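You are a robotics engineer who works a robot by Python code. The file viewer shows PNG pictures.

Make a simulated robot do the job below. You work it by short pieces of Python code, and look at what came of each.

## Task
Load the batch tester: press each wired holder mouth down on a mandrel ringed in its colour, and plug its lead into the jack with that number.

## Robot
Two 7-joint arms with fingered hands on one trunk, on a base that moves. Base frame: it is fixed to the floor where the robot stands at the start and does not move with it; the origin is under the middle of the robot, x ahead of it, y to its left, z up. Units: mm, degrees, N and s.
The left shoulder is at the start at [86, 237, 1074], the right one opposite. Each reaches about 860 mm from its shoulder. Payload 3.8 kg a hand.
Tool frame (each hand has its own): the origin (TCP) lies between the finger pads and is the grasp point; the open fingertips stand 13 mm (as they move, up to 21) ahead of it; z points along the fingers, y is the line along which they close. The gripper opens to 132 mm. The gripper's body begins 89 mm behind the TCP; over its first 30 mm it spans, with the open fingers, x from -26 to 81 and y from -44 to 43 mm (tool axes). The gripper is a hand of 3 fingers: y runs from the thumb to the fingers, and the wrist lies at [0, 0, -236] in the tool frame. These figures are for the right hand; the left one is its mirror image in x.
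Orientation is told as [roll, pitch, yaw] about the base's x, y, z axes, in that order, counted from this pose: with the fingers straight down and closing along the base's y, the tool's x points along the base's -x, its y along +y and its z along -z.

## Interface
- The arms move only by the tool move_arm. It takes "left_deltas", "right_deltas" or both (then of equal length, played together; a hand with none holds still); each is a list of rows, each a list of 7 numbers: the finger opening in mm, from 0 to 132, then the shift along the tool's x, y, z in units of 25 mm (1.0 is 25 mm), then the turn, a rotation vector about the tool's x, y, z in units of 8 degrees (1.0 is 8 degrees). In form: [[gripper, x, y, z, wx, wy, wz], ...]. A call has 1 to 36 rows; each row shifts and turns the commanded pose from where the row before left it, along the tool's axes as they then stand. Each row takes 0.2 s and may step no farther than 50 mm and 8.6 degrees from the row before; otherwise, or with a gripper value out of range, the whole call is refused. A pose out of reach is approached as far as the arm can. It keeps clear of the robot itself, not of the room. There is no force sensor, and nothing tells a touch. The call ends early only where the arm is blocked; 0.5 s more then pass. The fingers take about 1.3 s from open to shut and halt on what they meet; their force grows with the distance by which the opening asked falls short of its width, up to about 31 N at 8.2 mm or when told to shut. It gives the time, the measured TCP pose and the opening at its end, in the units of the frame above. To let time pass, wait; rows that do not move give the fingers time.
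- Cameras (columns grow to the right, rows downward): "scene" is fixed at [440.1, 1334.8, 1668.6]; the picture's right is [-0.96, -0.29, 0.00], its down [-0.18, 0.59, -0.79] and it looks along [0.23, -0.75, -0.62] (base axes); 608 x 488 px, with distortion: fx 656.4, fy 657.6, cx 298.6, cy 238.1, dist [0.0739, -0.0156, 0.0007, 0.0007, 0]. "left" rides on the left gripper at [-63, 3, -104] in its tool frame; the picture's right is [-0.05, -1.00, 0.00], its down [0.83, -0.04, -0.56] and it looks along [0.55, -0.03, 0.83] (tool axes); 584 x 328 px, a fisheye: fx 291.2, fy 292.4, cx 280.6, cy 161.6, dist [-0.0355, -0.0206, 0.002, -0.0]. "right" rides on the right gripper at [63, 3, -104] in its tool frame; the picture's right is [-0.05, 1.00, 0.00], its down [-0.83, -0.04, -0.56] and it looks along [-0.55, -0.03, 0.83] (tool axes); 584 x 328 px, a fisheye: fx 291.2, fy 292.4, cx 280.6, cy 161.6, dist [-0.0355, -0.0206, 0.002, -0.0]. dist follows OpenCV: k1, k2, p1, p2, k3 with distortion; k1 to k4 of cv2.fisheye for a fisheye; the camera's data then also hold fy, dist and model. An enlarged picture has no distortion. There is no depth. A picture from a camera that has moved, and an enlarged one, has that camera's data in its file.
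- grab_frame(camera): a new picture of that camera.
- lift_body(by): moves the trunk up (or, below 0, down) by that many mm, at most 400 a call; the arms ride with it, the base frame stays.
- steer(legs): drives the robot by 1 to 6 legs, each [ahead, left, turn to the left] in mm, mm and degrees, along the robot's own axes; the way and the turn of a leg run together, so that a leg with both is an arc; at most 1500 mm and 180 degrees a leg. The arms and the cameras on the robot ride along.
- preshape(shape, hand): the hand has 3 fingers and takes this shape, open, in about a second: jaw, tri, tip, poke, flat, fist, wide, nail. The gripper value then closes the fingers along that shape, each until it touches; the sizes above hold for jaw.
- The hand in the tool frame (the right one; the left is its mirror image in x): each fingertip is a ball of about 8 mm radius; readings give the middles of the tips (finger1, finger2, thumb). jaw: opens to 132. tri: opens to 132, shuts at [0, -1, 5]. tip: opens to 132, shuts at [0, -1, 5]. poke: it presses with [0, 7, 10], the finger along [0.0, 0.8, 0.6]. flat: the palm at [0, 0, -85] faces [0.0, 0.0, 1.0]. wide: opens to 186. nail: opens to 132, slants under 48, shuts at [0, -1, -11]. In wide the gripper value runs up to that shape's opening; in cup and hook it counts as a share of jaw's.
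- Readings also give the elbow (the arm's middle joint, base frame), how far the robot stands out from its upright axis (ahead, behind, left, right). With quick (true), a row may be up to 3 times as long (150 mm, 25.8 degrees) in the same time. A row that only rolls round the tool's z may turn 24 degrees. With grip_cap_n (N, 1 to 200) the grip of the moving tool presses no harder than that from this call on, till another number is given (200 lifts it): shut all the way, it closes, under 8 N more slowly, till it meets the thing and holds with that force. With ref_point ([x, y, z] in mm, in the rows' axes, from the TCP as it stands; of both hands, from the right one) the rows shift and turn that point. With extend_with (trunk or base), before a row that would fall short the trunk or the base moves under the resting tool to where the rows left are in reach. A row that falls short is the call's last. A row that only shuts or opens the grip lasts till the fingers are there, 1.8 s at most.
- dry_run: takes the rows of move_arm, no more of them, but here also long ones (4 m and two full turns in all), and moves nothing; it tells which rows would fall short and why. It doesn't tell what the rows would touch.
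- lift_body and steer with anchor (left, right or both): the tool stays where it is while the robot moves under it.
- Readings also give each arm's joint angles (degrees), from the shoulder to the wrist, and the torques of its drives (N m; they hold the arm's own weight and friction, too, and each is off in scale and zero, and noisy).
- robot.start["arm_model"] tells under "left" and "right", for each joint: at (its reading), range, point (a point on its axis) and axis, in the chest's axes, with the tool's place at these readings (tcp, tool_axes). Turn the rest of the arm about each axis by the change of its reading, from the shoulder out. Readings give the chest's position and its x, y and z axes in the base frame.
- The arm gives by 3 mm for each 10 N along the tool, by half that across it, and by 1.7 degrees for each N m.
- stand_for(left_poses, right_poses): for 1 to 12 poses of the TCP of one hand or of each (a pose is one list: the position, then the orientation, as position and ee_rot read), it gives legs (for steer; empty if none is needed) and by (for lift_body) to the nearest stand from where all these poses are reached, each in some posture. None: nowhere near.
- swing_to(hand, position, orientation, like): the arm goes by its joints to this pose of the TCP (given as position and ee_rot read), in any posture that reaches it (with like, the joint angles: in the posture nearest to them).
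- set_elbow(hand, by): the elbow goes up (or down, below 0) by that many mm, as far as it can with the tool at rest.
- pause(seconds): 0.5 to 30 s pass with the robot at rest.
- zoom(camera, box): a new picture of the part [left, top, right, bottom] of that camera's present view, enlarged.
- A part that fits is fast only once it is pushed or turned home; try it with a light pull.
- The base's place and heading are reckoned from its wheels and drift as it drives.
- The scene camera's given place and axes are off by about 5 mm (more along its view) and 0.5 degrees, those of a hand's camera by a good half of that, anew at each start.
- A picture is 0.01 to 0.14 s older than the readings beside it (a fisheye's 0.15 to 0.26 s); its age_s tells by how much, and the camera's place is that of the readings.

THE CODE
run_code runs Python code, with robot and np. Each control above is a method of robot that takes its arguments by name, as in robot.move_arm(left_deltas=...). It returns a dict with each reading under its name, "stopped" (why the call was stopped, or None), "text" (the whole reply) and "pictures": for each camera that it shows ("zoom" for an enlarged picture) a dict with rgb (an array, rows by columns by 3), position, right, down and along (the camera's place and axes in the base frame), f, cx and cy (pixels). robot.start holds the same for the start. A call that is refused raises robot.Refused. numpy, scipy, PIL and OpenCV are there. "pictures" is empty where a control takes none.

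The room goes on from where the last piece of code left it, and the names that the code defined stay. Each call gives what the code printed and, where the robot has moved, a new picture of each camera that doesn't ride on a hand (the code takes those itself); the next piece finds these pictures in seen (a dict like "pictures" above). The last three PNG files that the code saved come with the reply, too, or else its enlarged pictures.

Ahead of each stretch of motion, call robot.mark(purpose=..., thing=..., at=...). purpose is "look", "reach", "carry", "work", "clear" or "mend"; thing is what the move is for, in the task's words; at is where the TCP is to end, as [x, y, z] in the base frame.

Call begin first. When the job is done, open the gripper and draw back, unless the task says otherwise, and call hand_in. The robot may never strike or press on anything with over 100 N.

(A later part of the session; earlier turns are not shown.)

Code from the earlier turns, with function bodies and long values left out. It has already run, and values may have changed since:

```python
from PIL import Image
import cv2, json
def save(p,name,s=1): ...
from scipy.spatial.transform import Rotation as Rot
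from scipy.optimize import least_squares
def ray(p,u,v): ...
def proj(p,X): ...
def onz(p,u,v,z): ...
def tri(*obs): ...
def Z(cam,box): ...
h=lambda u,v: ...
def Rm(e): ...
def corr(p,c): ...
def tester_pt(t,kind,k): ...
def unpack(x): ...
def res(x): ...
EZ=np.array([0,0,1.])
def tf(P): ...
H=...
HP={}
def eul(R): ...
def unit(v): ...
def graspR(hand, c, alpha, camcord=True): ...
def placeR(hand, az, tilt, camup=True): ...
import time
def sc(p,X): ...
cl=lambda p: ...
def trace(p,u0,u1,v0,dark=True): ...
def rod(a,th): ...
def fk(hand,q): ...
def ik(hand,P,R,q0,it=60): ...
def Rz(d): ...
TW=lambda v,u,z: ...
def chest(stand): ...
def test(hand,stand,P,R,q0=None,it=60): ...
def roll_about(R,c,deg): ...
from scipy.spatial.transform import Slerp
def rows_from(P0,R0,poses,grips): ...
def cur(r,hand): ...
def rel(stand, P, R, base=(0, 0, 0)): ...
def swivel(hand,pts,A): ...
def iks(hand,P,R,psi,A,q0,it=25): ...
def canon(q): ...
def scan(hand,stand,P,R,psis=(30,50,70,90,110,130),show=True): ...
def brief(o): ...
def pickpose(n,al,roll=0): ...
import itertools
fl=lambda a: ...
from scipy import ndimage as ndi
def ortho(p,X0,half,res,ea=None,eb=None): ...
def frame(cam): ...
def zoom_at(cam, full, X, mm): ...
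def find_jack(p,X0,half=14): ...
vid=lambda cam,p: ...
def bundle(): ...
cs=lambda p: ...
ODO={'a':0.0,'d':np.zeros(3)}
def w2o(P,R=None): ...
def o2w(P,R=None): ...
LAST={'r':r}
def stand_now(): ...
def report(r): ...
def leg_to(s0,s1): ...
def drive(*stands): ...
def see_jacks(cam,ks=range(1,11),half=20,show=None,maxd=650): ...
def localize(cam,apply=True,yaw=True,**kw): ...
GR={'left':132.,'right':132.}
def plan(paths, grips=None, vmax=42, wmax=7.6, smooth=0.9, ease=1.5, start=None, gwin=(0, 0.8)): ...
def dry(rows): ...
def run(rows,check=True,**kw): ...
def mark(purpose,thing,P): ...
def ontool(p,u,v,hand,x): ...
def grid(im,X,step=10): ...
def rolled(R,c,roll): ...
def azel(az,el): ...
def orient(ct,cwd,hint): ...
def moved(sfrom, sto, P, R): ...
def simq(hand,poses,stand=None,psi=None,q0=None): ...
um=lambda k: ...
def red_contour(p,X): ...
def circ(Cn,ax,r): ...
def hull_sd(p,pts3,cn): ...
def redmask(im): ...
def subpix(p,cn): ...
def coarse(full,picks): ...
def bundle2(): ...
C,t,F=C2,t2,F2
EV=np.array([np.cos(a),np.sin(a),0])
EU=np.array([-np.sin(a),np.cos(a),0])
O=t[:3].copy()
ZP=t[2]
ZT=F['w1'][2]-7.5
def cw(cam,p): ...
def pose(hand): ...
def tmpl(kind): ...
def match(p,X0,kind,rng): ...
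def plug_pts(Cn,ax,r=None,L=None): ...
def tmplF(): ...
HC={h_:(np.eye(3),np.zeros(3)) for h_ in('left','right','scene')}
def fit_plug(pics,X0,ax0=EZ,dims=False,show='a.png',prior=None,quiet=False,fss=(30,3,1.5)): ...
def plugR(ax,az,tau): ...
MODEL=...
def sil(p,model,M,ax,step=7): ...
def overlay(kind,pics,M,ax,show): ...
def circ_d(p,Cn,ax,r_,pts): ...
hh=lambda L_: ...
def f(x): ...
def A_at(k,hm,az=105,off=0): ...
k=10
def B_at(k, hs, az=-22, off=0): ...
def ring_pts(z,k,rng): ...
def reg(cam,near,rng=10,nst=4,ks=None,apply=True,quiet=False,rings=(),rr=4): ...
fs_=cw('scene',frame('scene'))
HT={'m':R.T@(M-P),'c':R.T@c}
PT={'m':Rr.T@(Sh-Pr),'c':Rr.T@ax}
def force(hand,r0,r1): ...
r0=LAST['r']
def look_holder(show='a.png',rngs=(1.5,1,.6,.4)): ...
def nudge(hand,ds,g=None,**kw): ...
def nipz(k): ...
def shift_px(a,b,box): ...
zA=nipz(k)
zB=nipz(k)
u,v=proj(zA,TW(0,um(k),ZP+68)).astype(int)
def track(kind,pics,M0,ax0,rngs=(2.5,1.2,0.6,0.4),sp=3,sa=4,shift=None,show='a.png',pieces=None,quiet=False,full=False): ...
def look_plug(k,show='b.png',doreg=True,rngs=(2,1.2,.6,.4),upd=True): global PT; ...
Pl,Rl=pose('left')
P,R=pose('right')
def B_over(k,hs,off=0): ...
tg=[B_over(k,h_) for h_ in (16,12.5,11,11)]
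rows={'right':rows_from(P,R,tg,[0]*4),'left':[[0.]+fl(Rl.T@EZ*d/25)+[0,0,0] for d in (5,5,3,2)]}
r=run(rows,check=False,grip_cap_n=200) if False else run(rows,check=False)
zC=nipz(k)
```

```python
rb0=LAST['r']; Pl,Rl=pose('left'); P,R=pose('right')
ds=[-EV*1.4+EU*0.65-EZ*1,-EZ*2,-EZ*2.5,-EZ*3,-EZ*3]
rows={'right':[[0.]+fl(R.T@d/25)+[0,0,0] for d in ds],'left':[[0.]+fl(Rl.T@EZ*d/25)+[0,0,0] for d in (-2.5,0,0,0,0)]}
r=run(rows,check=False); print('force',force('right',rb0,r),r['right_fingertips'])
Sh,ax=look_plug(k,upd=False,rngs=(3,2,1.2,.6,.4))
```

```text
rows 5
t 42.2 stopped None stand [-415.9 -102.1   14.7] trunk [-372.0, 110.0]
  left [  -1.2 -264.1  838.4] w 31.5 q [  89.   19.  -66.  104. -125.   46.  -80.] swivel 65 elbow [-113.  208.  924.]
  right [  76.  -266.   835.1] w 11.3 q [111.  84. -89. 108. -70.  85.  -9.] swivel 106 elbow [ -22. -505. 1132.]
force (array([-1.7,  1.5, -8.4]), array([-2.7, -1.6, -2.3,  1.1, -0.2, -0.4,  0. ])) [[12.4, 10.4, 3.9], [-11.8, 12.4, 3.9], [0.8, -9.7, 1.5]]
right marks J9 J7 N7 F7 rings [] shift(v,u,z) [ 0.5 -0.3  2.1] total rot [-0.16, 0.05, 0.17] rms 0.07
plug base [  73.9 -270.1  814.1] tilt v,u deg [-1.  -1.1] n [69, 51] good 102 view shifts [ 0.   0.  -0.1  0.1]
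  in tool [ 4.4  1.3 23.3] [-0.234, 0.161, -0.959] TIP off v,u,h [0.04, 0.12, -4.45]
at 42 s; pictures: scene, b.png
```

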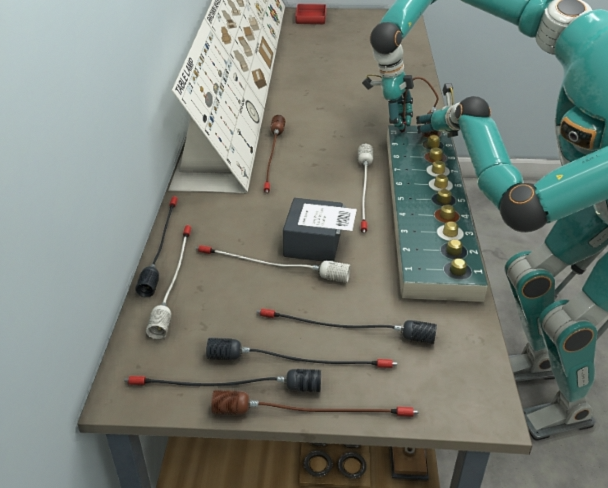

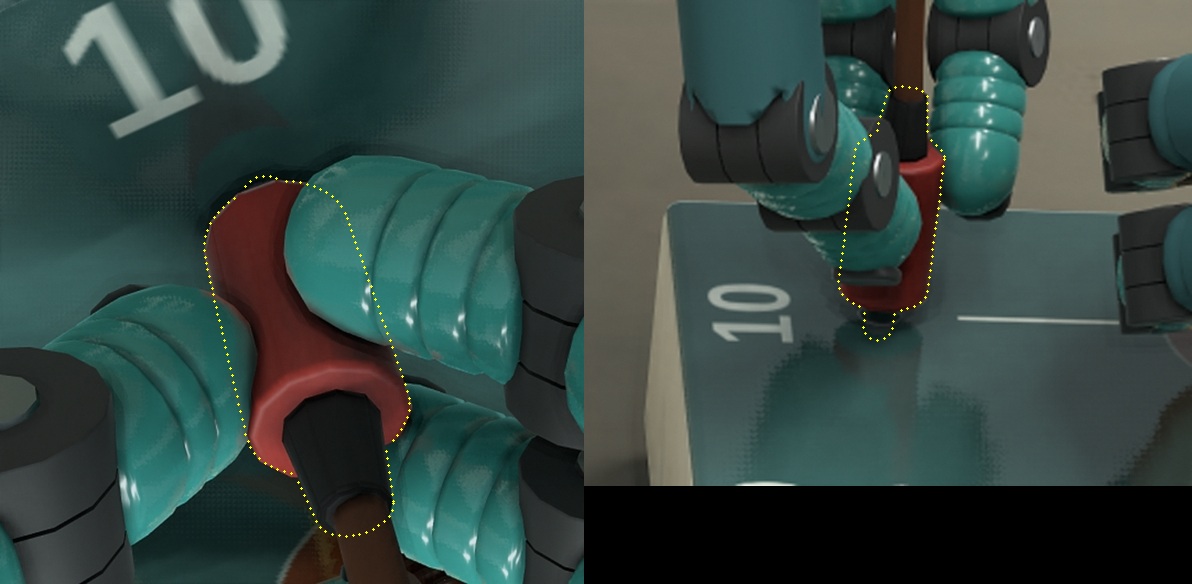

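```python
r=nudge('right',[-EZ*2.5,-EZ*2.5,-EZ*2.5]); print('force',force('right',rb0,r),r['right_fingertips'])
Sh,ax=look_plug(k,upd=False,rngs=(3,2,1.2,.6,.4))
```

```text
rows 3
t 43.3 stopped None stand [-415.9 -102.1   14.7] trunk [-372.0, 110.0]
  left [  -1.2 -264.   838.4] w 31.6 q [  89.   19.  -66.  104. -125.   46.  -80.] swivel 65 elbow [-110.  207.  922.]
  right [  77.  -266.4  832.4] w 11.0 q [114.  84. -92. 108. -70.  84.  -9.] swivel 108 elbow [ -19. -500. 1138.]
force (array([ -1.3,   2.9, -13.1]), array([-3.8, -2.7, -3.2,  1.2, -0.4, -0.8, -0. ])) [[12.4, 10.4, 3.9], [-11.8, 12.4, 3.9], [0.8, -9.7, 1.5]]
right marks J9 J7 N7 F7 J6 N6 F6 rings [] shift(v,u,z) [-0.2  1.4 -1.8] total rot [-0.27, -0.02, 0.26] rms 0.04
plug base [  74.1 -270.   809.3] tilt v,u deg [ 0.3 -0.4] n [66, 46] good 95 view shifts [ 0.   0.  -0.1  0.1]
  in tool [ 3.9  2.3 21.5] [-0.216, 0.145, -0.966] TIP off v,u,h [0.02, 0.04, -9.31]
at 43 s; pictures: scene, b.png
```

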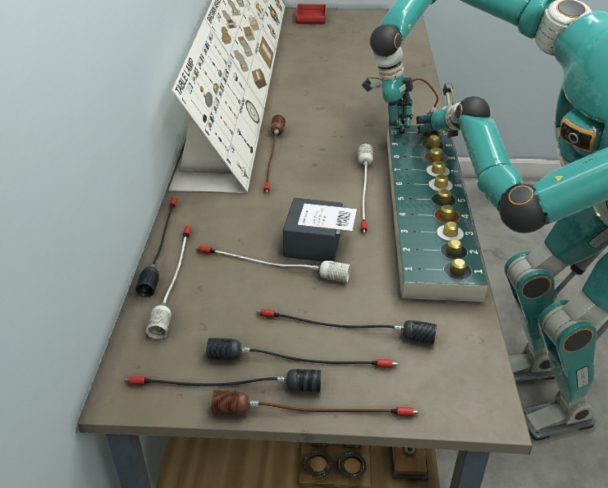

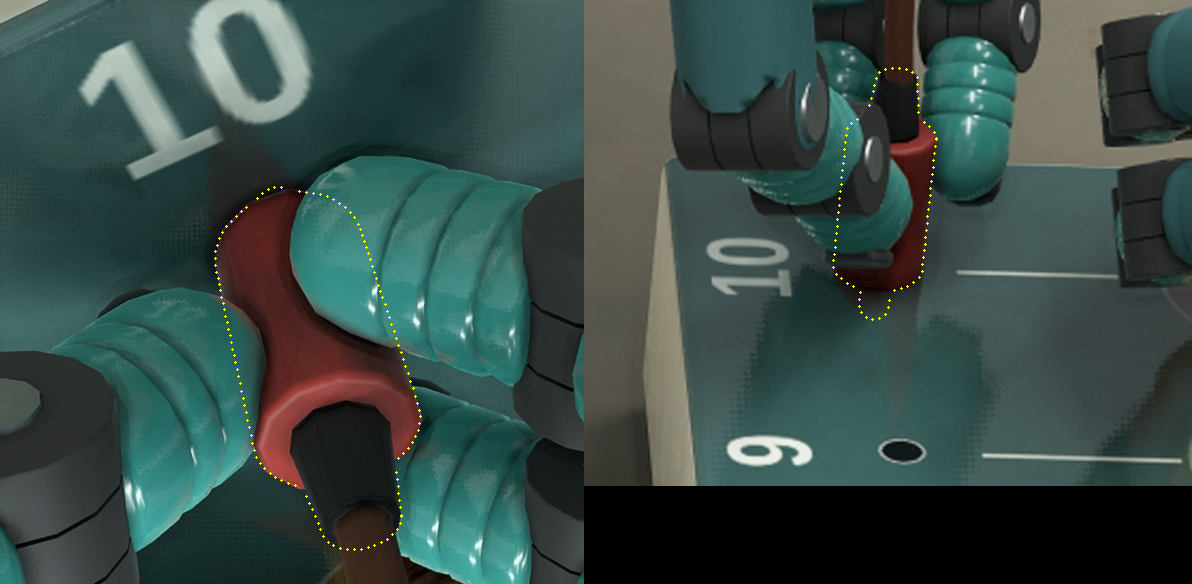

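```python
def mg(hand,stand,P,R,psis): return [int(x[3]) for x in scan(hand,stand,P,R,psis=psis)]
def combo(n,k,stands,als=(25,),azs=(95,105),roll=0):
    for stand in stands:
        for al in als:
            P,R=pickpose(n,al,roll); a_=mg('left',stand,P,R,(80,100))
            s_=f'{stand} al{al} pick {a_}'
            for az in azs: s_+=f" | az{az} place {mg('left',stand,TW(0,um(k),ZP+30),placeR('left',az,87-al),(60,80))} hand {mg('left',stand,TW(15,um(k)+100,ZP+200),placeR('left',az,87-al),(60,80))}"
            print(s_,'| B',mg('right',stand,TW(74,um(k),ZP+22),placeR('right',-22,16,False),(90,105)),mg('right',stand,TW(95,um(k)+65,ZP+80),placeR('right',-27,20,False),(90,105)))
combo('k1',9,[(-400,60,0),(-380,40,0),(-380,80,5),(-350,60,5),(-350,100,10),(-380,120,0)],als=(20,28))
```

```text
(-400, 60, 0) al20 pick [4, 19] | az95 place [33, 22] hand [24, 24] | az105 place [9, 0] hand [18, 17] | B [19, 31] [16, 27]
(-400, 60, 0) al28 pick [-1, 12] | az95 place [35, 34] hand [27, 26] | az105 place [18, 15] hand [21, 21] | B [19, 31] [16, 27]
(-380, 40, 0) al20 pick [4, 19] | az95 place [28, 16] hand [18, 18] | az105 place [6, -3] hand [12, 12] | B [21, 33] [18, 29]
(-380, 40, 0) al28 pick [-1, 12] | az95 place [32, 29] hand [21, 20] | az105 place [15, 11] hand [15, 15] | B [21, 33] [18, 29]
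(-380, 80, 5) al20 pick [5, 20] | az95 place [32, 22] hand [27, 27] | az105 place [9, 0] hand [22, 21] | B [19, 31] [17, 28]
(-380, 80, 5) al28 pick [0, 12] | az95 place [33, 35] hand [30, 30] | az105 place [18, 15] hand [25, 24] | B [19, 31] [17, 28]
(-350, 60, 5) al20 pick [4, 20] | az95 place [25, 12] hand [19, 19] | az105 place [3, -5] hand [14, 13] | B [20, 28] [19, 31]
(-350, 60, 5) al28 pick [-1, 13] | az95 place [30, 26] hand [22, 22] | az105 place [13, 10] hand [17, 17] | B [20, 28] [19, 31]
(-350, 100, 10) al20 pick [5, 21] | az95 place [27, 20] hand [29, 29] | az105 place [7, -1] hand [24, 23] | B [18, 28] [17, 29]
(-350, 100, 10) al28 pick [0, 14] | az95 place [25, 28] hand [32, 32] | az105 place [16, 15] hand [27, 27] | B [18, 28] [17, 29]
(-380, 120, 0) al20 pick [6, 21] | az95 place [26, 16] hand [28, 28] | az105 place [4, -2] hand [23, 23] | B [17, 29] [15, 25]
(-380, 120, 0) al28 pick [0, 14] | az95 place [31, 31] hand [31, 31] | az105 place [14, 13] hand [27, 26] | B [17, 29] [15, 25]
at 43 s; pictures: none, as the robot has not moved
```

```python
def park(stand,k,z=985): return TW(150,um(k)+15,z),placeR('right',-32,18,False)
ns=(-380,80,5); sn=stand_now()
P,R=pose('right'); Pl,Rl=pose('left')
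# ease off (light pull on the plug), then open
rows={'right':[[0.]+fl(R.T@EZ*d/25)+[0,0,0] for d in (4,2.5)]+[[36.,0,0,0,0,0,0]]*2,'left':[[0.,0,0,0,0,0,0]]*2+[[54.,0,0,0,0,0,0]]*2}
GR.update(left=54.,right=36.)
Pk,Rk=pickpose('k1',24); pre=moved(ns,sn,Pk+EZ*130,Rk); Bp=moved(ns,sn,*park(ns,9))
Wl=[(Pl-Rl[:,2]*55,Rl),(Pl-Rl[:,2]*110+EU*80+EZ*25,Slerp([0,1],Rot.from_matrix([Rl,pre[1]]))(0.2).as_matrix()),pre]
Wr=[(P+azel(-22,0)*28+EZ*25,R),(P+azel(-22,0)*60+EZ*80,R),Bp]
rows2,poses=plan({'left':Wl,'right':Wr},{'left':64,'right':42}); print(tf(pre[0]),tf(Bp[0]),len(rows2['left'])); print(simq('left',poses['left'])[::3])
rows={h_:rows[h_]+rows2[h_] for h_ in rows}; print(dry(rows))
```

```text
[-14.7 303.8 914.2] [ 153.1 -283.4  985. ] 18
[[  88.   22.  -65.  109. -125.   48.  -78.    1. -114.  224.  927.]
 [  88.   35.  -53.  123. -114.   64.  -71.    1. -127.  292.  956.]
 [  89.   45.  -42.  126.  -98.   81.  -62.    1. -145.  340.  990.]
 [  88.   52.  -36.  120.  -87.   96.  -57.    1. -167.  372. 1008.]
 [  88.   57.  -34.  109.  -83.  112.  -55.    1. -183.  390. 1019.]
 [  88.   58.  -35.   93.  -86.  127.  -56.    1. -187.  395. 1025.]]
True
at 43 s; pictures: scene
```

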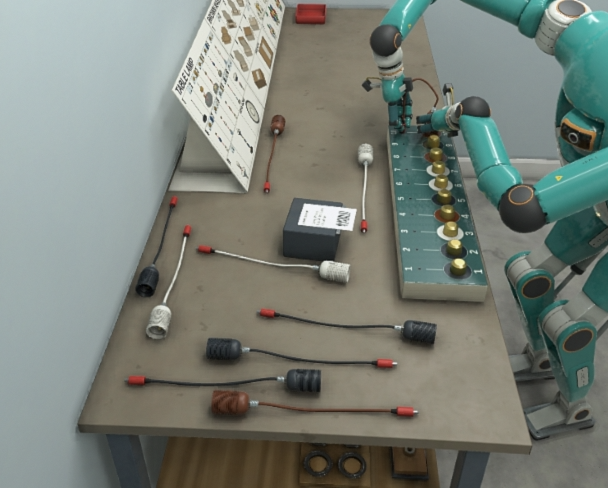

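```python
mark('clear','brown holder and its plug',pre[0]); r=run(rows,check=False)
def check(ks,show='a.png'):
    fs_=cw('scene',frame('scene')); ims=[]
    for k in ks:
        z=cw('scene',zoom_at('scene',fs_,TW(37,um(k),ZP+45),75)); im=z['rgb'].copy()
        for kind,X in (('holder',TW(0,um(k),ZP-0.3)),('plug',TW(74,um(k),ZP-0.4))):
            for Xs,q,n,pi in sil(z,MODEL[kind],X,EZ): im[int(round(q[1])),int(round(q[0]))]=(255,255,0)
        ims.append(im)
    im=np.hstack(ims); save(im,show,2 if len(ks)==1 else 1)
check([10]); save(frame('right'),'b.png',2)
```

```text
rows 22
t 49.1 stopped None stand [-415.8 -102.1   14.7] trunk [-372.0, 110.0]
  left [-13.9 307.  915.2] w 63.2 q [115.  67. -82.  82. -70. 109. -64.] swivel 100 elbow [-191.  393. 1142.]
  right [ 153.7 -284.6  983.8] w 42.2 q [121.  82. -84.  81. -59. 103. -25.] swivel 98 elbow [ -21. -488. 1175.]
at 49 s; pictures: scene, a.png, b.png
```

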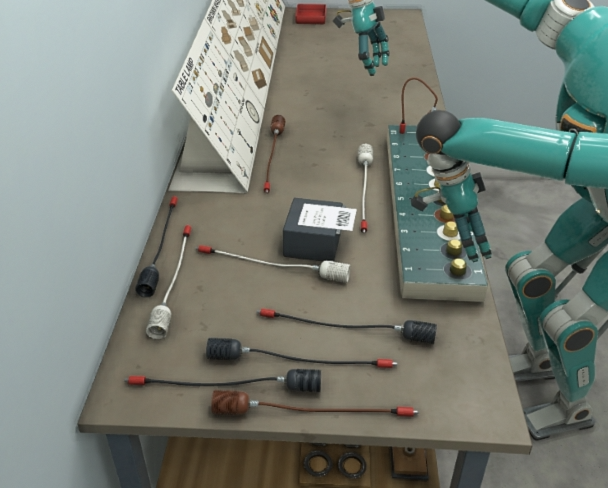

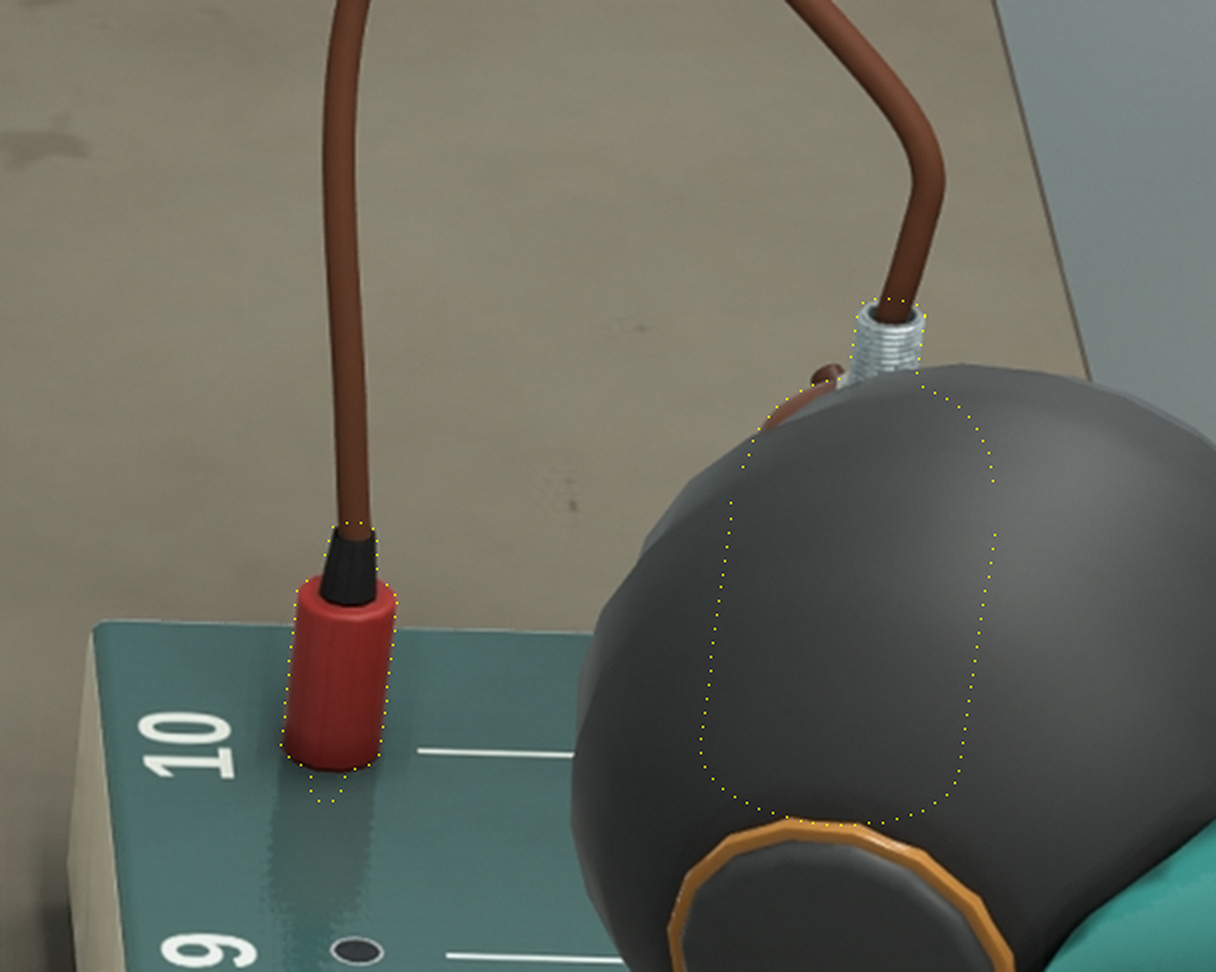

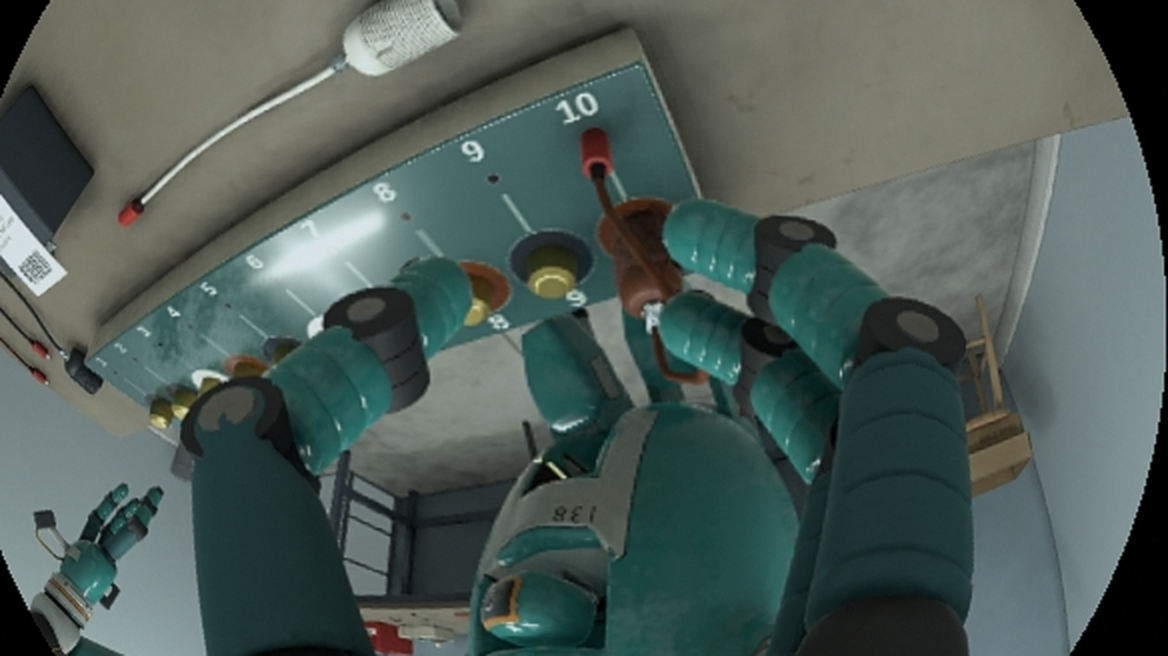

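```python
def set_stand(s1):
    x,y,hd=LAST['r']['robot x, y, heading']; a_=hd-(s1[2]+t[3]); ODO['a']=a_; Wp=TW(s1[0],s1[1],0)
    d=np.array([x,y,0])-(Rz(a_)@(Wp-O)+O); d[2]=0; ODO['d']=d
def drive(*stands):
    s0=s00=stand_now(); legs=[]
    for s1 in stands: legs.append(leg_to(s0,s1)); s0=s1
    print('legs',np.array(legs)); r=robot.steer(legs=legs); LAST['r']=r; print('by wheels',np.array(stand_now()))
    if not r['stopped']: set_stand(s1)
    s1=stand_now(); Rr=Rz(s1[2]-s00[2]); dd=TW(s1[0],s1[1],0)-Rr@TW(s00[0],s00[1],0)
    for h_ in('left','right'):
        Rc,dc=HC[h_]; R2=Rr@Rc@Rr.T; HC[h_]=(R2,Rr@dc+dd-R2@dd)
    report(r); return r
def relocate(cam,near,rng=14,**kw):
    # put the planar part of this camera's error on the base, so that both hands get it
    p0=cw(cam,frame(cam))['position']; x=reg(cam,near,rng=rng,apply=False,**kw)
    if x is None: return False
    s0=stand_now(); Rr=Rz(x[5]); dd=p0+np.r_[x[:2],0]-Rr@p0; Pn=tf(Rr@TW(s0[0],s0[1],0)+dd); set_stand((Pn[0],Pn[1],s0[2]+x[5]))
    for h_ in('left','right'):
        Rc,dc=HC[h_]; R2=Rr@Rc@Rr.T; HC[h_]=(R2,Rr@dc+dd-R2@dd)
    print('  stand',np.array(stand_now())); return True
# fold the present common error into the base first
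relocate('right',um(9),rng=5)
mark('reach','black holder',Pk); r=drive(ns); relocate('right',um(8)); reg('right',um(8),rng=4); reg('left',um(1),rng=10,rings=(1,2))
save(frame('left'),'a.png',2)
```

```text
right marks J9 N9 F9 J8 N8 F10 N7 rings [] shift(v,u,z) [-1.3 -0.6 -0.9] total rot [-0.22, 0.01, 0.1] rms 0.04
  stand [-416.4 -101.    14.6]
legs [[ 66.8 172.3  -9.6]]
by wheels [-379.1   76.3    5.2]
t 51.4 stopped None stand [-380.   80.    5.] trunk [-379.0, 103.0]
  left [ 83.8 410.4 917.1] w 63.2 q [115.  67. -82.  83. -69. 109. -64.] swivel 100 elbow [ -74.  534. 1142.]
  right [ 146.8 -197.8  984.5] w 42.2 q [121.  82. -84.  81. -59. 103. -25.] swivel 98 elbow [ -60. -368. 1175.]
right marks J8 N8 F8 J9 N9 F9 J7 N7 F7 F10 rings [] shift(v,u,z) [6.  5.8 0.2] total rot [-0.45, 0.17, 0.78] rms 0.05
  stand [-377.    80.3    5.5]
right marks J8 N8 F8 J9 N9 F9 J7 N7 F7 F10 rings [] shift(v,u,z) [-0.1  0.1  0.3] total rot [-0.46, 0.12, 0.26] rms 0.05
left marks J1 N1 F1 J2 N2 N4 rings [(1, 32, 0.12), (2, 32, 0.14)] shift(v,u,z) [-3.4  2.5 -0.5] total rot [0.04, -0.12, 0.58] rms 0.13
at 51 s; pictures: scene, a.png
```

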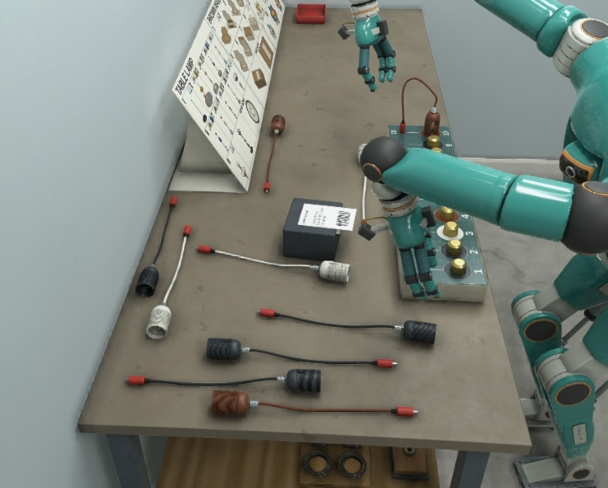

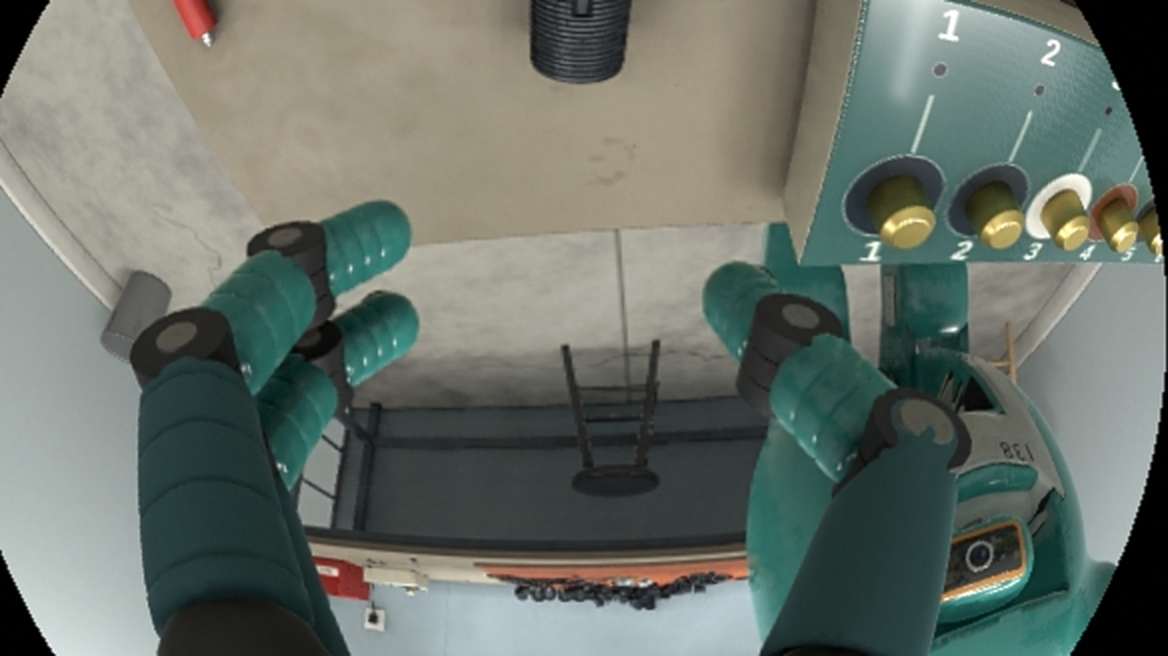

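```python
def zoom_wide(cam,full,X,mm):
    # like zoom_at, but keeps the box wide where the thing lies at the picture's edge
    u,v=proj(full,X); d=np.linalg.norm(np.array(X)-full['position']); hh=full['f']*mm/d; Hh,Ww=full['rgb'].shape[:2]
    if v-hh<0:
        w=max(hh,(hh-v)+12); return Z(cam,[max(u-w,0),0,min(u+w,Ww),max(min(v+hh,24),20)])
    return zoom_at(cam,full,X,mm)
def find_holder(M0,c0,show='a.png',scene=True,starts=((0,0),)):
    fl_=cw('left',frame('left')); z1=cw('left',zoom_wide('left',fl_,M0+c0*36,55)); pics=[z1]
    if scene: pics.append(cw('scene',zoom_at('scene',cw('scene',frame('scene')),M0+c0*36,55)))
    nn=np.cross(EZ,c0); best=None
    for a_,b_ in starts:
        M,c,g=track('holder',pics,M0+c0*a_+nn*b_,c0,rngs=(4,2.5,1.2,.6,.4),sp=3,sa=3,shift=[0.05,1.5][:len(pics)],show=None,quiet=True,full=True)
        if best is None or g>best[2]: best=(M,c,g)
    M,c=track('holder',pics,best[0],best[1],rngs=(1,.6,.4),shift=[0.05,1.5][:len(pics)],show=show)
    print('  axis az',round(np.degrees(np.arctan2(c@EU,c@EV)),1),'el',round(np.degrees(np.arcsin(c[2])),1),'grip point',tf(M+c*31),'table+19.2 =',round(ZT+19.2,1))
    return M,c
B,N,_=HP['k1']; c0=unit((N-B)*[1,1,0]); M,c=find_holder(N-c0*74,c0)
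```

```text
holder base [ 53.8 413.6 776.8] tilt v,u deg [56.6 -8.7] n [61, 134] good 102 view shifts [ 0.   0.  -0.8 -0.7]
  axis az -8.8 el 0.8 grip point [ 84.5 408.9 777.3] table+19.2 = 779.5
at 51 s; pictures: a.png
```

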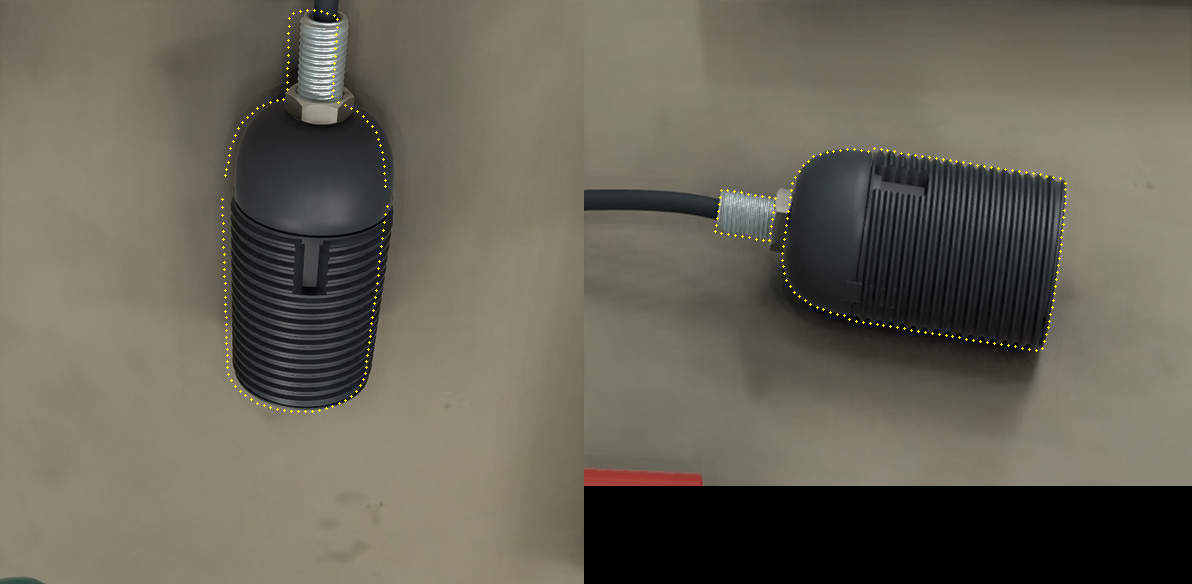

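```python
M,c=find_holder(M,unit(c*[1,1,0]),starts=((0,-2),(0,-3.5),(1.5,-2.5),(-1.5,-2.5)))
print(reg('scene',um(1),rng=3,nst=3,apply=False))
```

```text
holder base [ 53.3 412.2 775.6] tilt v,u deg [56.5 -9.3] n [132, 133] good 177 view shifts [-0.  -0.  -0.9 -0.4]
  axis az -9.4 el 0.5 grip point [ 83.9 407.1 775.9] table+19.2 = 779.5
scene marks F1 F2 F3 rings [] shift(v,u,z) [ 1.  -1.7 -0.1] total rot [0.05, -0.02, -0.06] rms 0.02
[ 1.3 -1.4 -0.1  0.   0.  -0. ]
at 51 s; pictures: a.png
```

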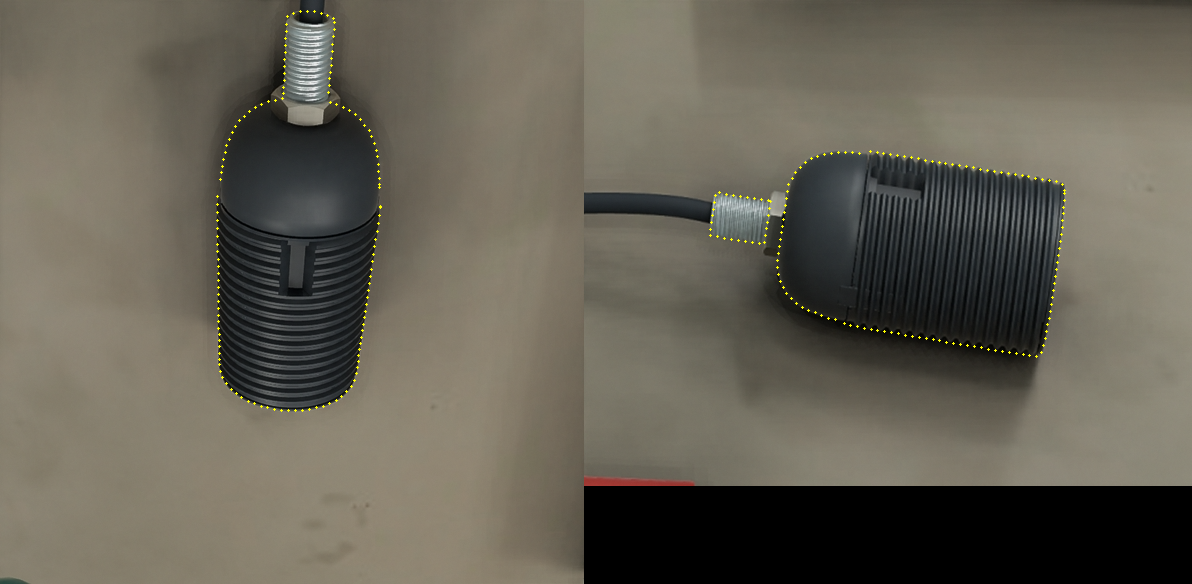

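```python
ZT=756.6
for n,(a_,b_,c_) in H.items():
    N=onz(cs(a_[0]),*a_[1:],ZT+19.3); B=onz(cs(b_[0]),*b_[1:],ZT+19.3); P=onz(cs(c_[0]),*c_[1:],ZT+7.6); HP[n]=(B,N,P)
def grab(M,c,al,thing,roll=0,wopen=54,deep=1.0,side=0,s_=31):
    global HT
    c=unit(c*[1,1,0]); R=rolled(graspR('left',c,al),c,roll); G=M+c*s_-EZ*deep+side-R@np.array([0,-0.45,4.5])
    rows,poses=plan({'left':[(G+EZ*42,R),(G,R)]},{'left':wopen},vmax=32,gwin=(0,0.6),smooth=0.4,ease=2)
    rows['left']+=[[0.,0,0,0,0,0,0]]
    mark('reach',thing,G); r=run(rows)
    if r is None: return None
    P,R=pose('left'); print('  err',np.array([(P-G)@EV,(P-G)@EU,(P-G)[2]]),r['left_fingertips'])
    HT={'m':R.T@(M-P),'c':R.T@c}; HT['m'][1]=0; return r
def look_held(show='a.png',scene=False,starts=((0,0,0),(0,1.5,0),(0,-1.5,0),(2,0,0),(-2,0,0))):
    global HT
    P,R=pose('left'); M0=P+R@HT['m']; c0=R@HT['c']; pics=[cw('left',zoom_at('left',cw('left',frame('left')),M0+c0*36,42))]
    if scene: pics.append(cw('scene',zoom_at('scene',cw('scene',frame('scene')),M0+c0*30,55)))
    e1=np.cross(R[:,1],c0); sh=[0.05,scene][:len(pics)]; res_=[track('holder',pics,M0+e1*a_+R[:,1]*b_,c0,rngs=(2,1.2,.6,.4),shift=sh,show=None,quiet=True,full=True) for a_,b_,_ in starts]
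    best=max(res_,key=lambda x:x[2]); M,c=track('holder',pics,best[0],best[1],rngs=(.8,.4),shift=sh,show=show)
    HT={'m':R.T@(M-P),'c':R.T@c}; print('  in tool',HT['m'],np.round(HT['c'],3).tolist(),[x[2] for x in res_]); return M,c
r=grab(M,c,24,'black holder'); print(HT); M,c=look_held()
```

```text
rows 8
t 54.6 stopped None stand [-376.8   80.8    5.5] trunk [-379.0, 103.0]
  left [ 86.5 409.8 778.7] w 34.7 q [104.  60. -88.  79. -75.  95. -66.] swivel 105 elbow [ -58.  523. 1082.]
  right [ 151.7 -193.1  984.9] w 42.2 q [121.  82. -84.  81. -59. 103. -25.] swivel 98 elbow [ -54. -368. 1176.]
  err [0.7 2.5 0. ] [[-12.2, 25.9, 3.3], [12.9, 26.5, 4.7], [0.0, -21.3, 2.2]]
{'m': array([28.9,  0. , 16.4]), 'c': array([-0.9,  0. , -0.4])}
holder base [ 53.1 414.1 774.3] tilt v,u deg [56.8 -7.1] n [104] good 48 view shifts [ 0. -0.]
  in tool [28.9 -1.4 17.8] [-0.896, 0.042, -0.442] [57, 50, 56, 46, 36]
at 55 s; pictures: scene, a.png
```

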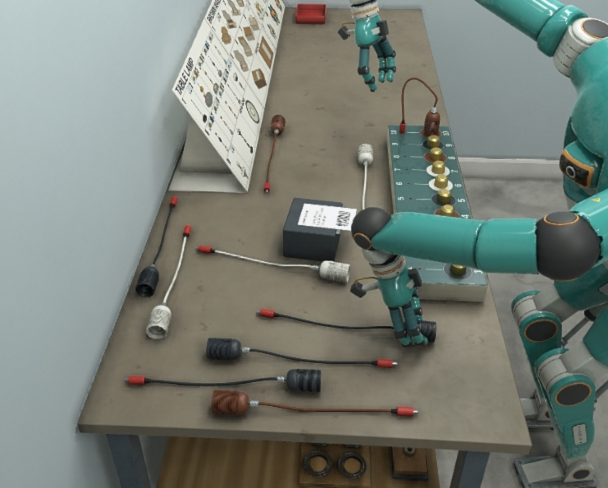

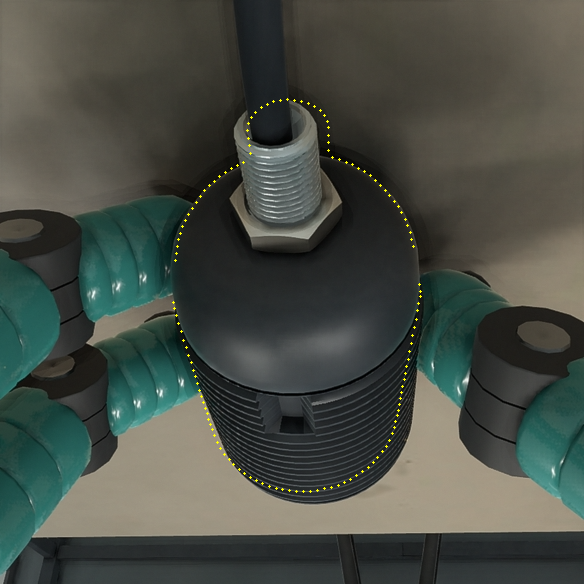

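```python
def edge_score(kind,p,G,M,ax):
    S_=sil(p,MODEL[kind],M,ax,step=9); q=np.array([s[1] for s in S_]); n=np.array([s[2] for s in S_])
    smp=lambda d:np.stack([ndi.map_coordinates(G[...,c_],[q[:,1]+d*n[:,1],q[:,0]+d*n[:,0]],order=1,mode='nearest') for c_ in range(3)],1)
    g=np.linalg.norm(smp(3)-smp(-3),axis=1); return np.minimum(g,2.0).mean()
def look_held(show='a.png',scene=False,wide=True):
    global HT
    P,R=pose('left'); M0=P+R@HT['m']; c0=R@HT['c']; pics=[cw('left',zoom_at('left',cw('left',frame('left')),M0+c0*36,42))]
    if scene: pics.append(cw('scene',zoom_at('scene',cw('scene',frame('scene')),M0+c0*30,55)))
    e1=np.cross(R[:,1],c0); e2=R[:,1]; sh=[0.05,scene][:len(pics)]; G=ndi.gaussian_filter(np.sqrt(pics[0]['rgb'].astype(float)+4),(2,2,0))
    cands=[]
    for a_,b_,ra,rb in (itertools.product((-2.5,0,2.5),(-2.5,0,2.5),(-4,0,4),(-8,-4,0,4,8)) if wide else itertools.product((-1.5,0,1.5),(-1.5,0,1.5),(0,),(-2,0,2))):
        c=unit(c0+e1*np.radians(ra)+e2*np.radians(rb)); M=M0+c0*33+e1*a_+e2*b_-c*33; cands.append((edge_score('holder',pics[0],G,M,c),M,c))
    cands.sort(key=lambda x:-x[0]); res_=[track('holder',pics,M,c,rngs=(1.6,1,.6,.4),shift=sh,show=None,quiet=True,full=True) for _,M,c in cands[:7]]
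    sc_=[edge_score('holder',pics[0],G,x[0],x[1]) for x in res_]; best=res_[int(np.argmax(sc_))]; M,c=track('holder',pics,best[0],best[1],rngs=(.6,.4),shift=sh,show=show)
    HT={'m':R.T@(M-P),'c':R.T@c}; print('  in tool',HT['m'],np.round(HT['c'],3).tolist(),np.round(sc_,2).tolist()); return M,c
HT={'m':np.array([28.9,0,16.4]),'c':unit([-np.cos(np.radians(24)),0,-np.sin(np.radians(24))])}
T0=time.time(); M,c=look_held(); print(time.time()-T0)
```

```text
holder base [ 55.1 411.3 777.7] tilt v,u deg [57.1 -4.1] n [122] good 99 view shifts [-0. -0.]
  in tool [28.1 -3.8 13.6] [-0.9, 0.094, -0.425] [1.74, 1.74, 1.74, 1.42, 1.74, 1.48, 1.12]
10.871715545654297
at 55 s; pictures: a.png
```

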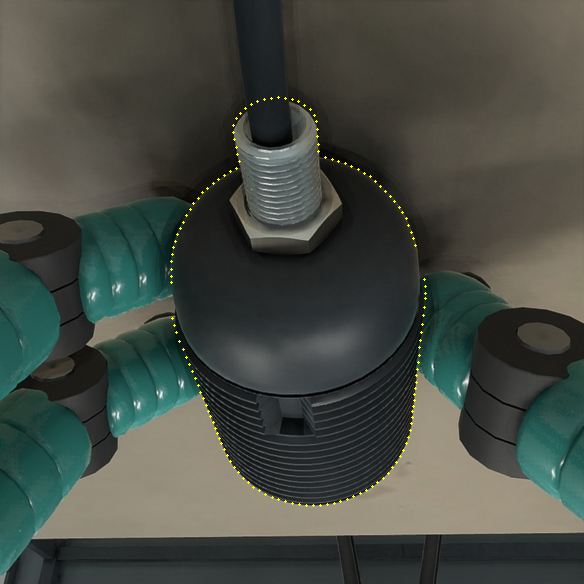

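```python
def Hm(v,u,z,c,hint): R=orient(HT['c'],c,hint); return TW(v,u,z)-R@HT['m'],R
def handover(k,az): return Hm(15,um(k)+120,ZP+170,EZ,azel(az,0))
k=9; AZ=97; P,R=pose('left')
W=[(P+EZ*40,R),Hm(75,385,885,azel(-5,38),azel(175,50)),Hm(35,230,985,azel(5,70),azel(140,20)),Hm(15,um(k)+190,ZP+172,azel(12,78),azel(104,0)),handover(k,AZ)]
rows,poses=plan({'left':W},vmax=40,ease=3); print(len(rows['left'])); print(simq('left',poses['left'],psi=90)[::3]); print(dry(rows))
```

```text
24
[[  92.   62.  -66.   83.  -85.  105.  -63.    1.  -76.  542. 1035.]
 [  96.   70.  -64.   95.  -84.  101.  -57.    1.  -98.  567. 1074.]
 [  95.   82.  -57.  115.  -89.   88.  -50.    1. -145.  600. 1104.]
 [  92.   90.  -48.  130.  -89.   73.  -48.    1. -187.  619. 1122.]
 [  87.   94.  -38.  140.  -91.   55.  -49.    1. -211.  627. 1129.]
 [  98.   84.  -51.  143.  -99.   43.  -48.    1. -155.  604. 1121.]
 [ 106.   66.  -64.  135. -105.   34.  -54.    1.  -70.  538. 1106.]
 [ 112.   47.  -70.  123. -109.   30.  -65.    1.  -12.  446. 1098.]]
True
at 55 s; pictures: scene
```

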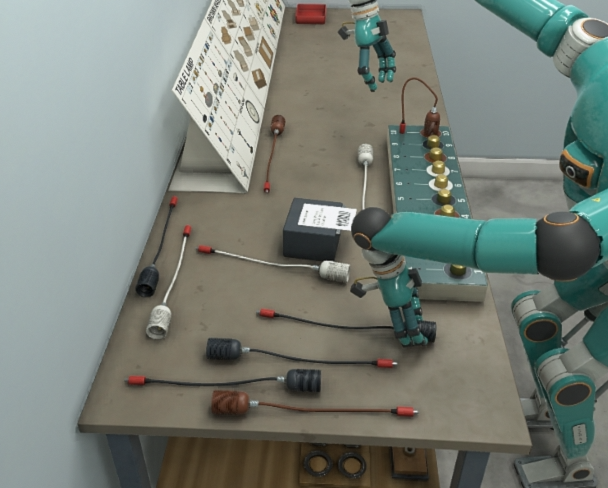

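```python
W=[(P+EZ*40+EV*5,R),Hm(110,385,890,azel(-8,35),azel(135,50)),Hm(75,220,990,azel(0,70),azel(112,20)),Hm(25,um(k)+190,ZP+174,azel(12,78),azel(100,0)),handover(k,AZ)]
rows,poses=plan({'left':W},vmax=40,ease=3); print(len(rows['left'])); print(simq('left',poses['left'],psi=90)[::4,:7])
mark('carry','black holder',W[-1][0]); r=run(rows)
save(frame('right'),'b.png',2)
```

```text
24
[[  92.   62.  -66.   83.  -85.  105.  -63.]
 [  97.   72.  -63.   91.  -78.   96.  -70.]
 [  94.   84.  -56.  102.  -67.   74.  -86.]
 [  90.   89.  -50.  117.  -56.   52. -101.]
 [ 100.   78.  -59.  125.  -63.   35.  -99.]
 [ 110.   53.  -69.  123.  -94.   27.  -77.]]
rows 24
t 59.9 stopped None stand [-376.8   80.8    5.5] trunk [-379.0, 103.0]
  left [  18.   -89.5 1015.5] w 31.4 q [ 116.   41.  -73.  117. -110.   27.  -68.] swivel 93 elbow [  -5.  413. 1110.]
  right [ 152.3 -192.9  985.1] w 42.2 q [122.  83. -85.  81. -58. 103. -25.] swivel 98 elbow [ -54. -363. 1173.]
at 60 s; pictures: scene, b.png
```

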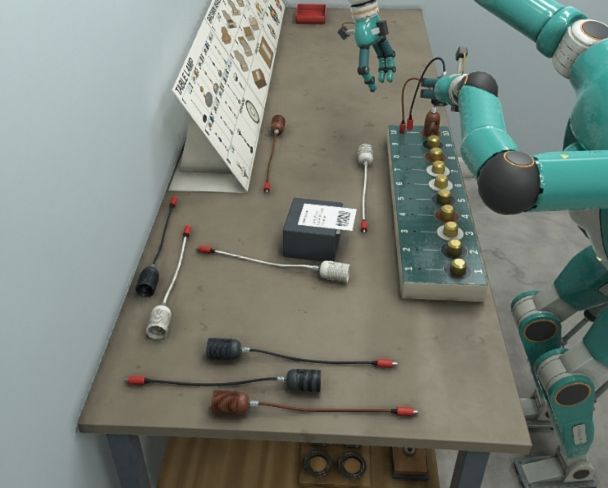

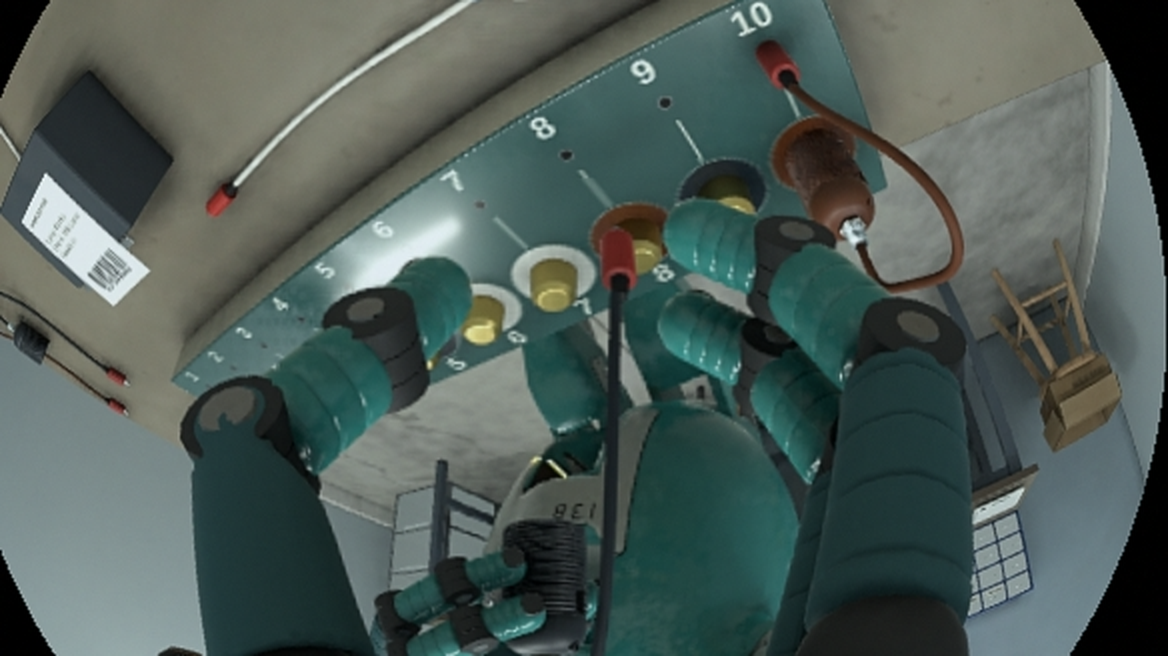

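```python
def blobs(p,minpx=6):
    m=redmask(p['rgb']); lab,n=ndi.label(m); idx=[i+1 for i in range(n) if (lab==i+1).sum()>=minpx]
    return [c[::-1] for c in ndi.center_of_mass(m,lab,idx)]
def see_plug(show='a.png'):
    P,R=pose('left'); M=P+R@HT['m']; fr=cw('right',frame('right')); fs_=cw('scene',frame('scene')); zs=cw('scene',zoom_at('scene',fs_,M-EZ*90+EV*40,130)); best=None
    for a_ in blobs(fr,25):
        for b_ in blobs(zs,60):
            X,e=tri((fr,*a_),(zs,*b_)); d=X-M; cost=e[0]/3+abs(np.hypot(d[0],d[1])-85)/20+abs(d[2]+92)/12
            if best is None or cost<best[0]: best=(cost,X)
    X=best[1]; pics=[cw('right',zoom_at('right',fr,X,32)),cw('scene',zoom_at('scene',fs_,X,40))]
    d=unit((X-M)*[1,1,0]); ax=unit(EZ-0.09*d); Sh,ax=track('plug',pics,X-ax*13.1,ax,rngs=(3,1.5,.8,.4),shift=[0.05,1.0],show=show)
    Cn=Sh+ax*13.1; d=tf(Cn)-tf(M); print('  cost',round(best[0],1),'plug centre',tf(Cn),'from mouth',d,'az',round(np.degrees(np.arctan2(d[1],d[0])))); return Cn,ax
reg('right',um(8),rng=5); reg('scene',um(9),rng=3,nst=3); Cn,ax=see_plug()
```

```text
right marks J8 N8 F8 J9 N9 F9 J7 N7 F7 F10 rings [] shift(v,u,z) [-2.1 -3.2 -0.3] total rot [-0.26, 0.14, 0.27] rms 0.06
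scene marks J9 N9 F9 J8 N8 F8 F10 rings [] shift(v,u,z) [-0.7  0.1 -0. ] total rot [0.03, -0.06, 0.0] rms 0.03
plug base [  76.  -165.3  875.9] tilt v,u deg [0.4 1.2] n [68, 81] good 129 view shifts [0.  0.  0.5 0.2]
  cost 1.8 plug centre [  76.1 -165.   889. ] from mouth [ 58.9 -74.9 -95.1] az -52
at 61 s; pictures: a.png
```

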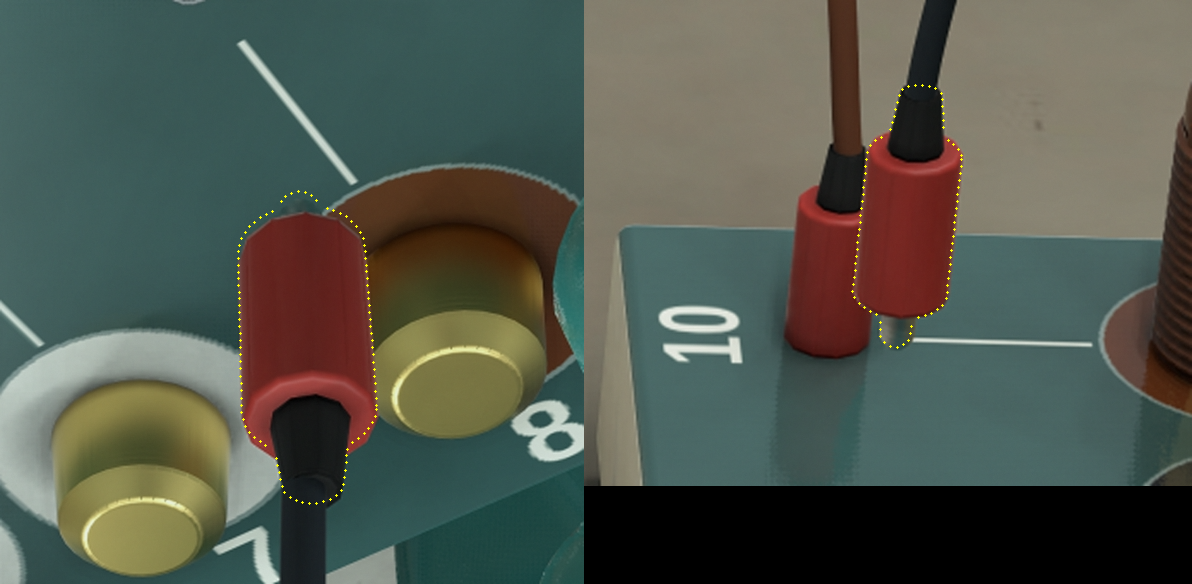

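```python
SG=15.8
def grasp_target(Cn,ax,Rg): return Cn+ax*(SG-13.1)-Rg@np.array([0,2.0,3.5])
def round_plug(Cn,ax,az=-30,tau=23):
    Rg=plugR(ax,az,tau); Gp=grasp_target(Cn,ax,Rg)
    rows,poses=plan({'right':[(Gp-Rg[:,2]*45+azel(az,0)*15,Rg),(Gp,Rg)]},{'right':40},vmax=30)
    mark('reach','plug',Gp); return run(rows)
def between(Cn,ax,near,show='a.png'):
    reg('right',near,rng=5); fr=cw('right',frame('right')); fs_=cw('scene',frame('scene'))
    pics=[cw('right',zoom_at('right',fr,Cn,30)),cw('scene',zoom_at('scene',fs_,Cn,40))]
    C1,a1=fit_plug(pics[:1],Cn,ax,show=None,quiet=True,prior=lambda C_,a_:np.r_[(C_-Cn)/0.6,(a_-ax)*100])
    Sh,ax=track('plug',pics,C1-a1*13.1,a1,rngs=(2.5,1.5,.8,.4),shift=[0.05,0.7],show=show); Cn=Sh+ax*13.1
    P,R=pose('right'); d=R.T@(grasp_target(Cn,ax,R)-P); print('  centre',tf(Cn),'tool axis',np.round(R.T@ax,2).tolist(),'shift needed',d); return Cn,ax,d
r=round_plug(Cn,ax); Cn,ax,d=between(Cn,ax,um(8))
```

```text
rows 6
t 62.9 stopped None stand [-376.8   80.8    5.5] trunk [-379.0, 103.0]
  left [  18.1  -89.6 1015.2] w 31.4 q [ 116.   41.  -73.  117. -109.   27.  -68.] swivel 93 elbow [  -5.  413. 1110.]
  right [  78.3 -162.8  894.4] w 41.8 q [112.  88. -86. 101. -57.  89. -18.] swivel 103 elbow [ -73. -392. 1150.]
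right marks J8 N8 F8 J9 N9 F9 F7 F10 rings [] shift(v,u,z) [ 1.3 -0.7  1.5] total rot [-0.36, 0.18, 0.42] rms 0.07
plug base [  77.6 -161.6  874.9] tilt v,u deg [0.4 0.4] n [105, 66] good 140 view shifts [-0.  -0.   0.6  0.2]
  centre [  77.7 -161.5  888. ] tool axis [-0.38, 0.01, -0.92] shift needed [-0.4 -3.4  2.3]
at 63 s; pictures: scene, a.png
```

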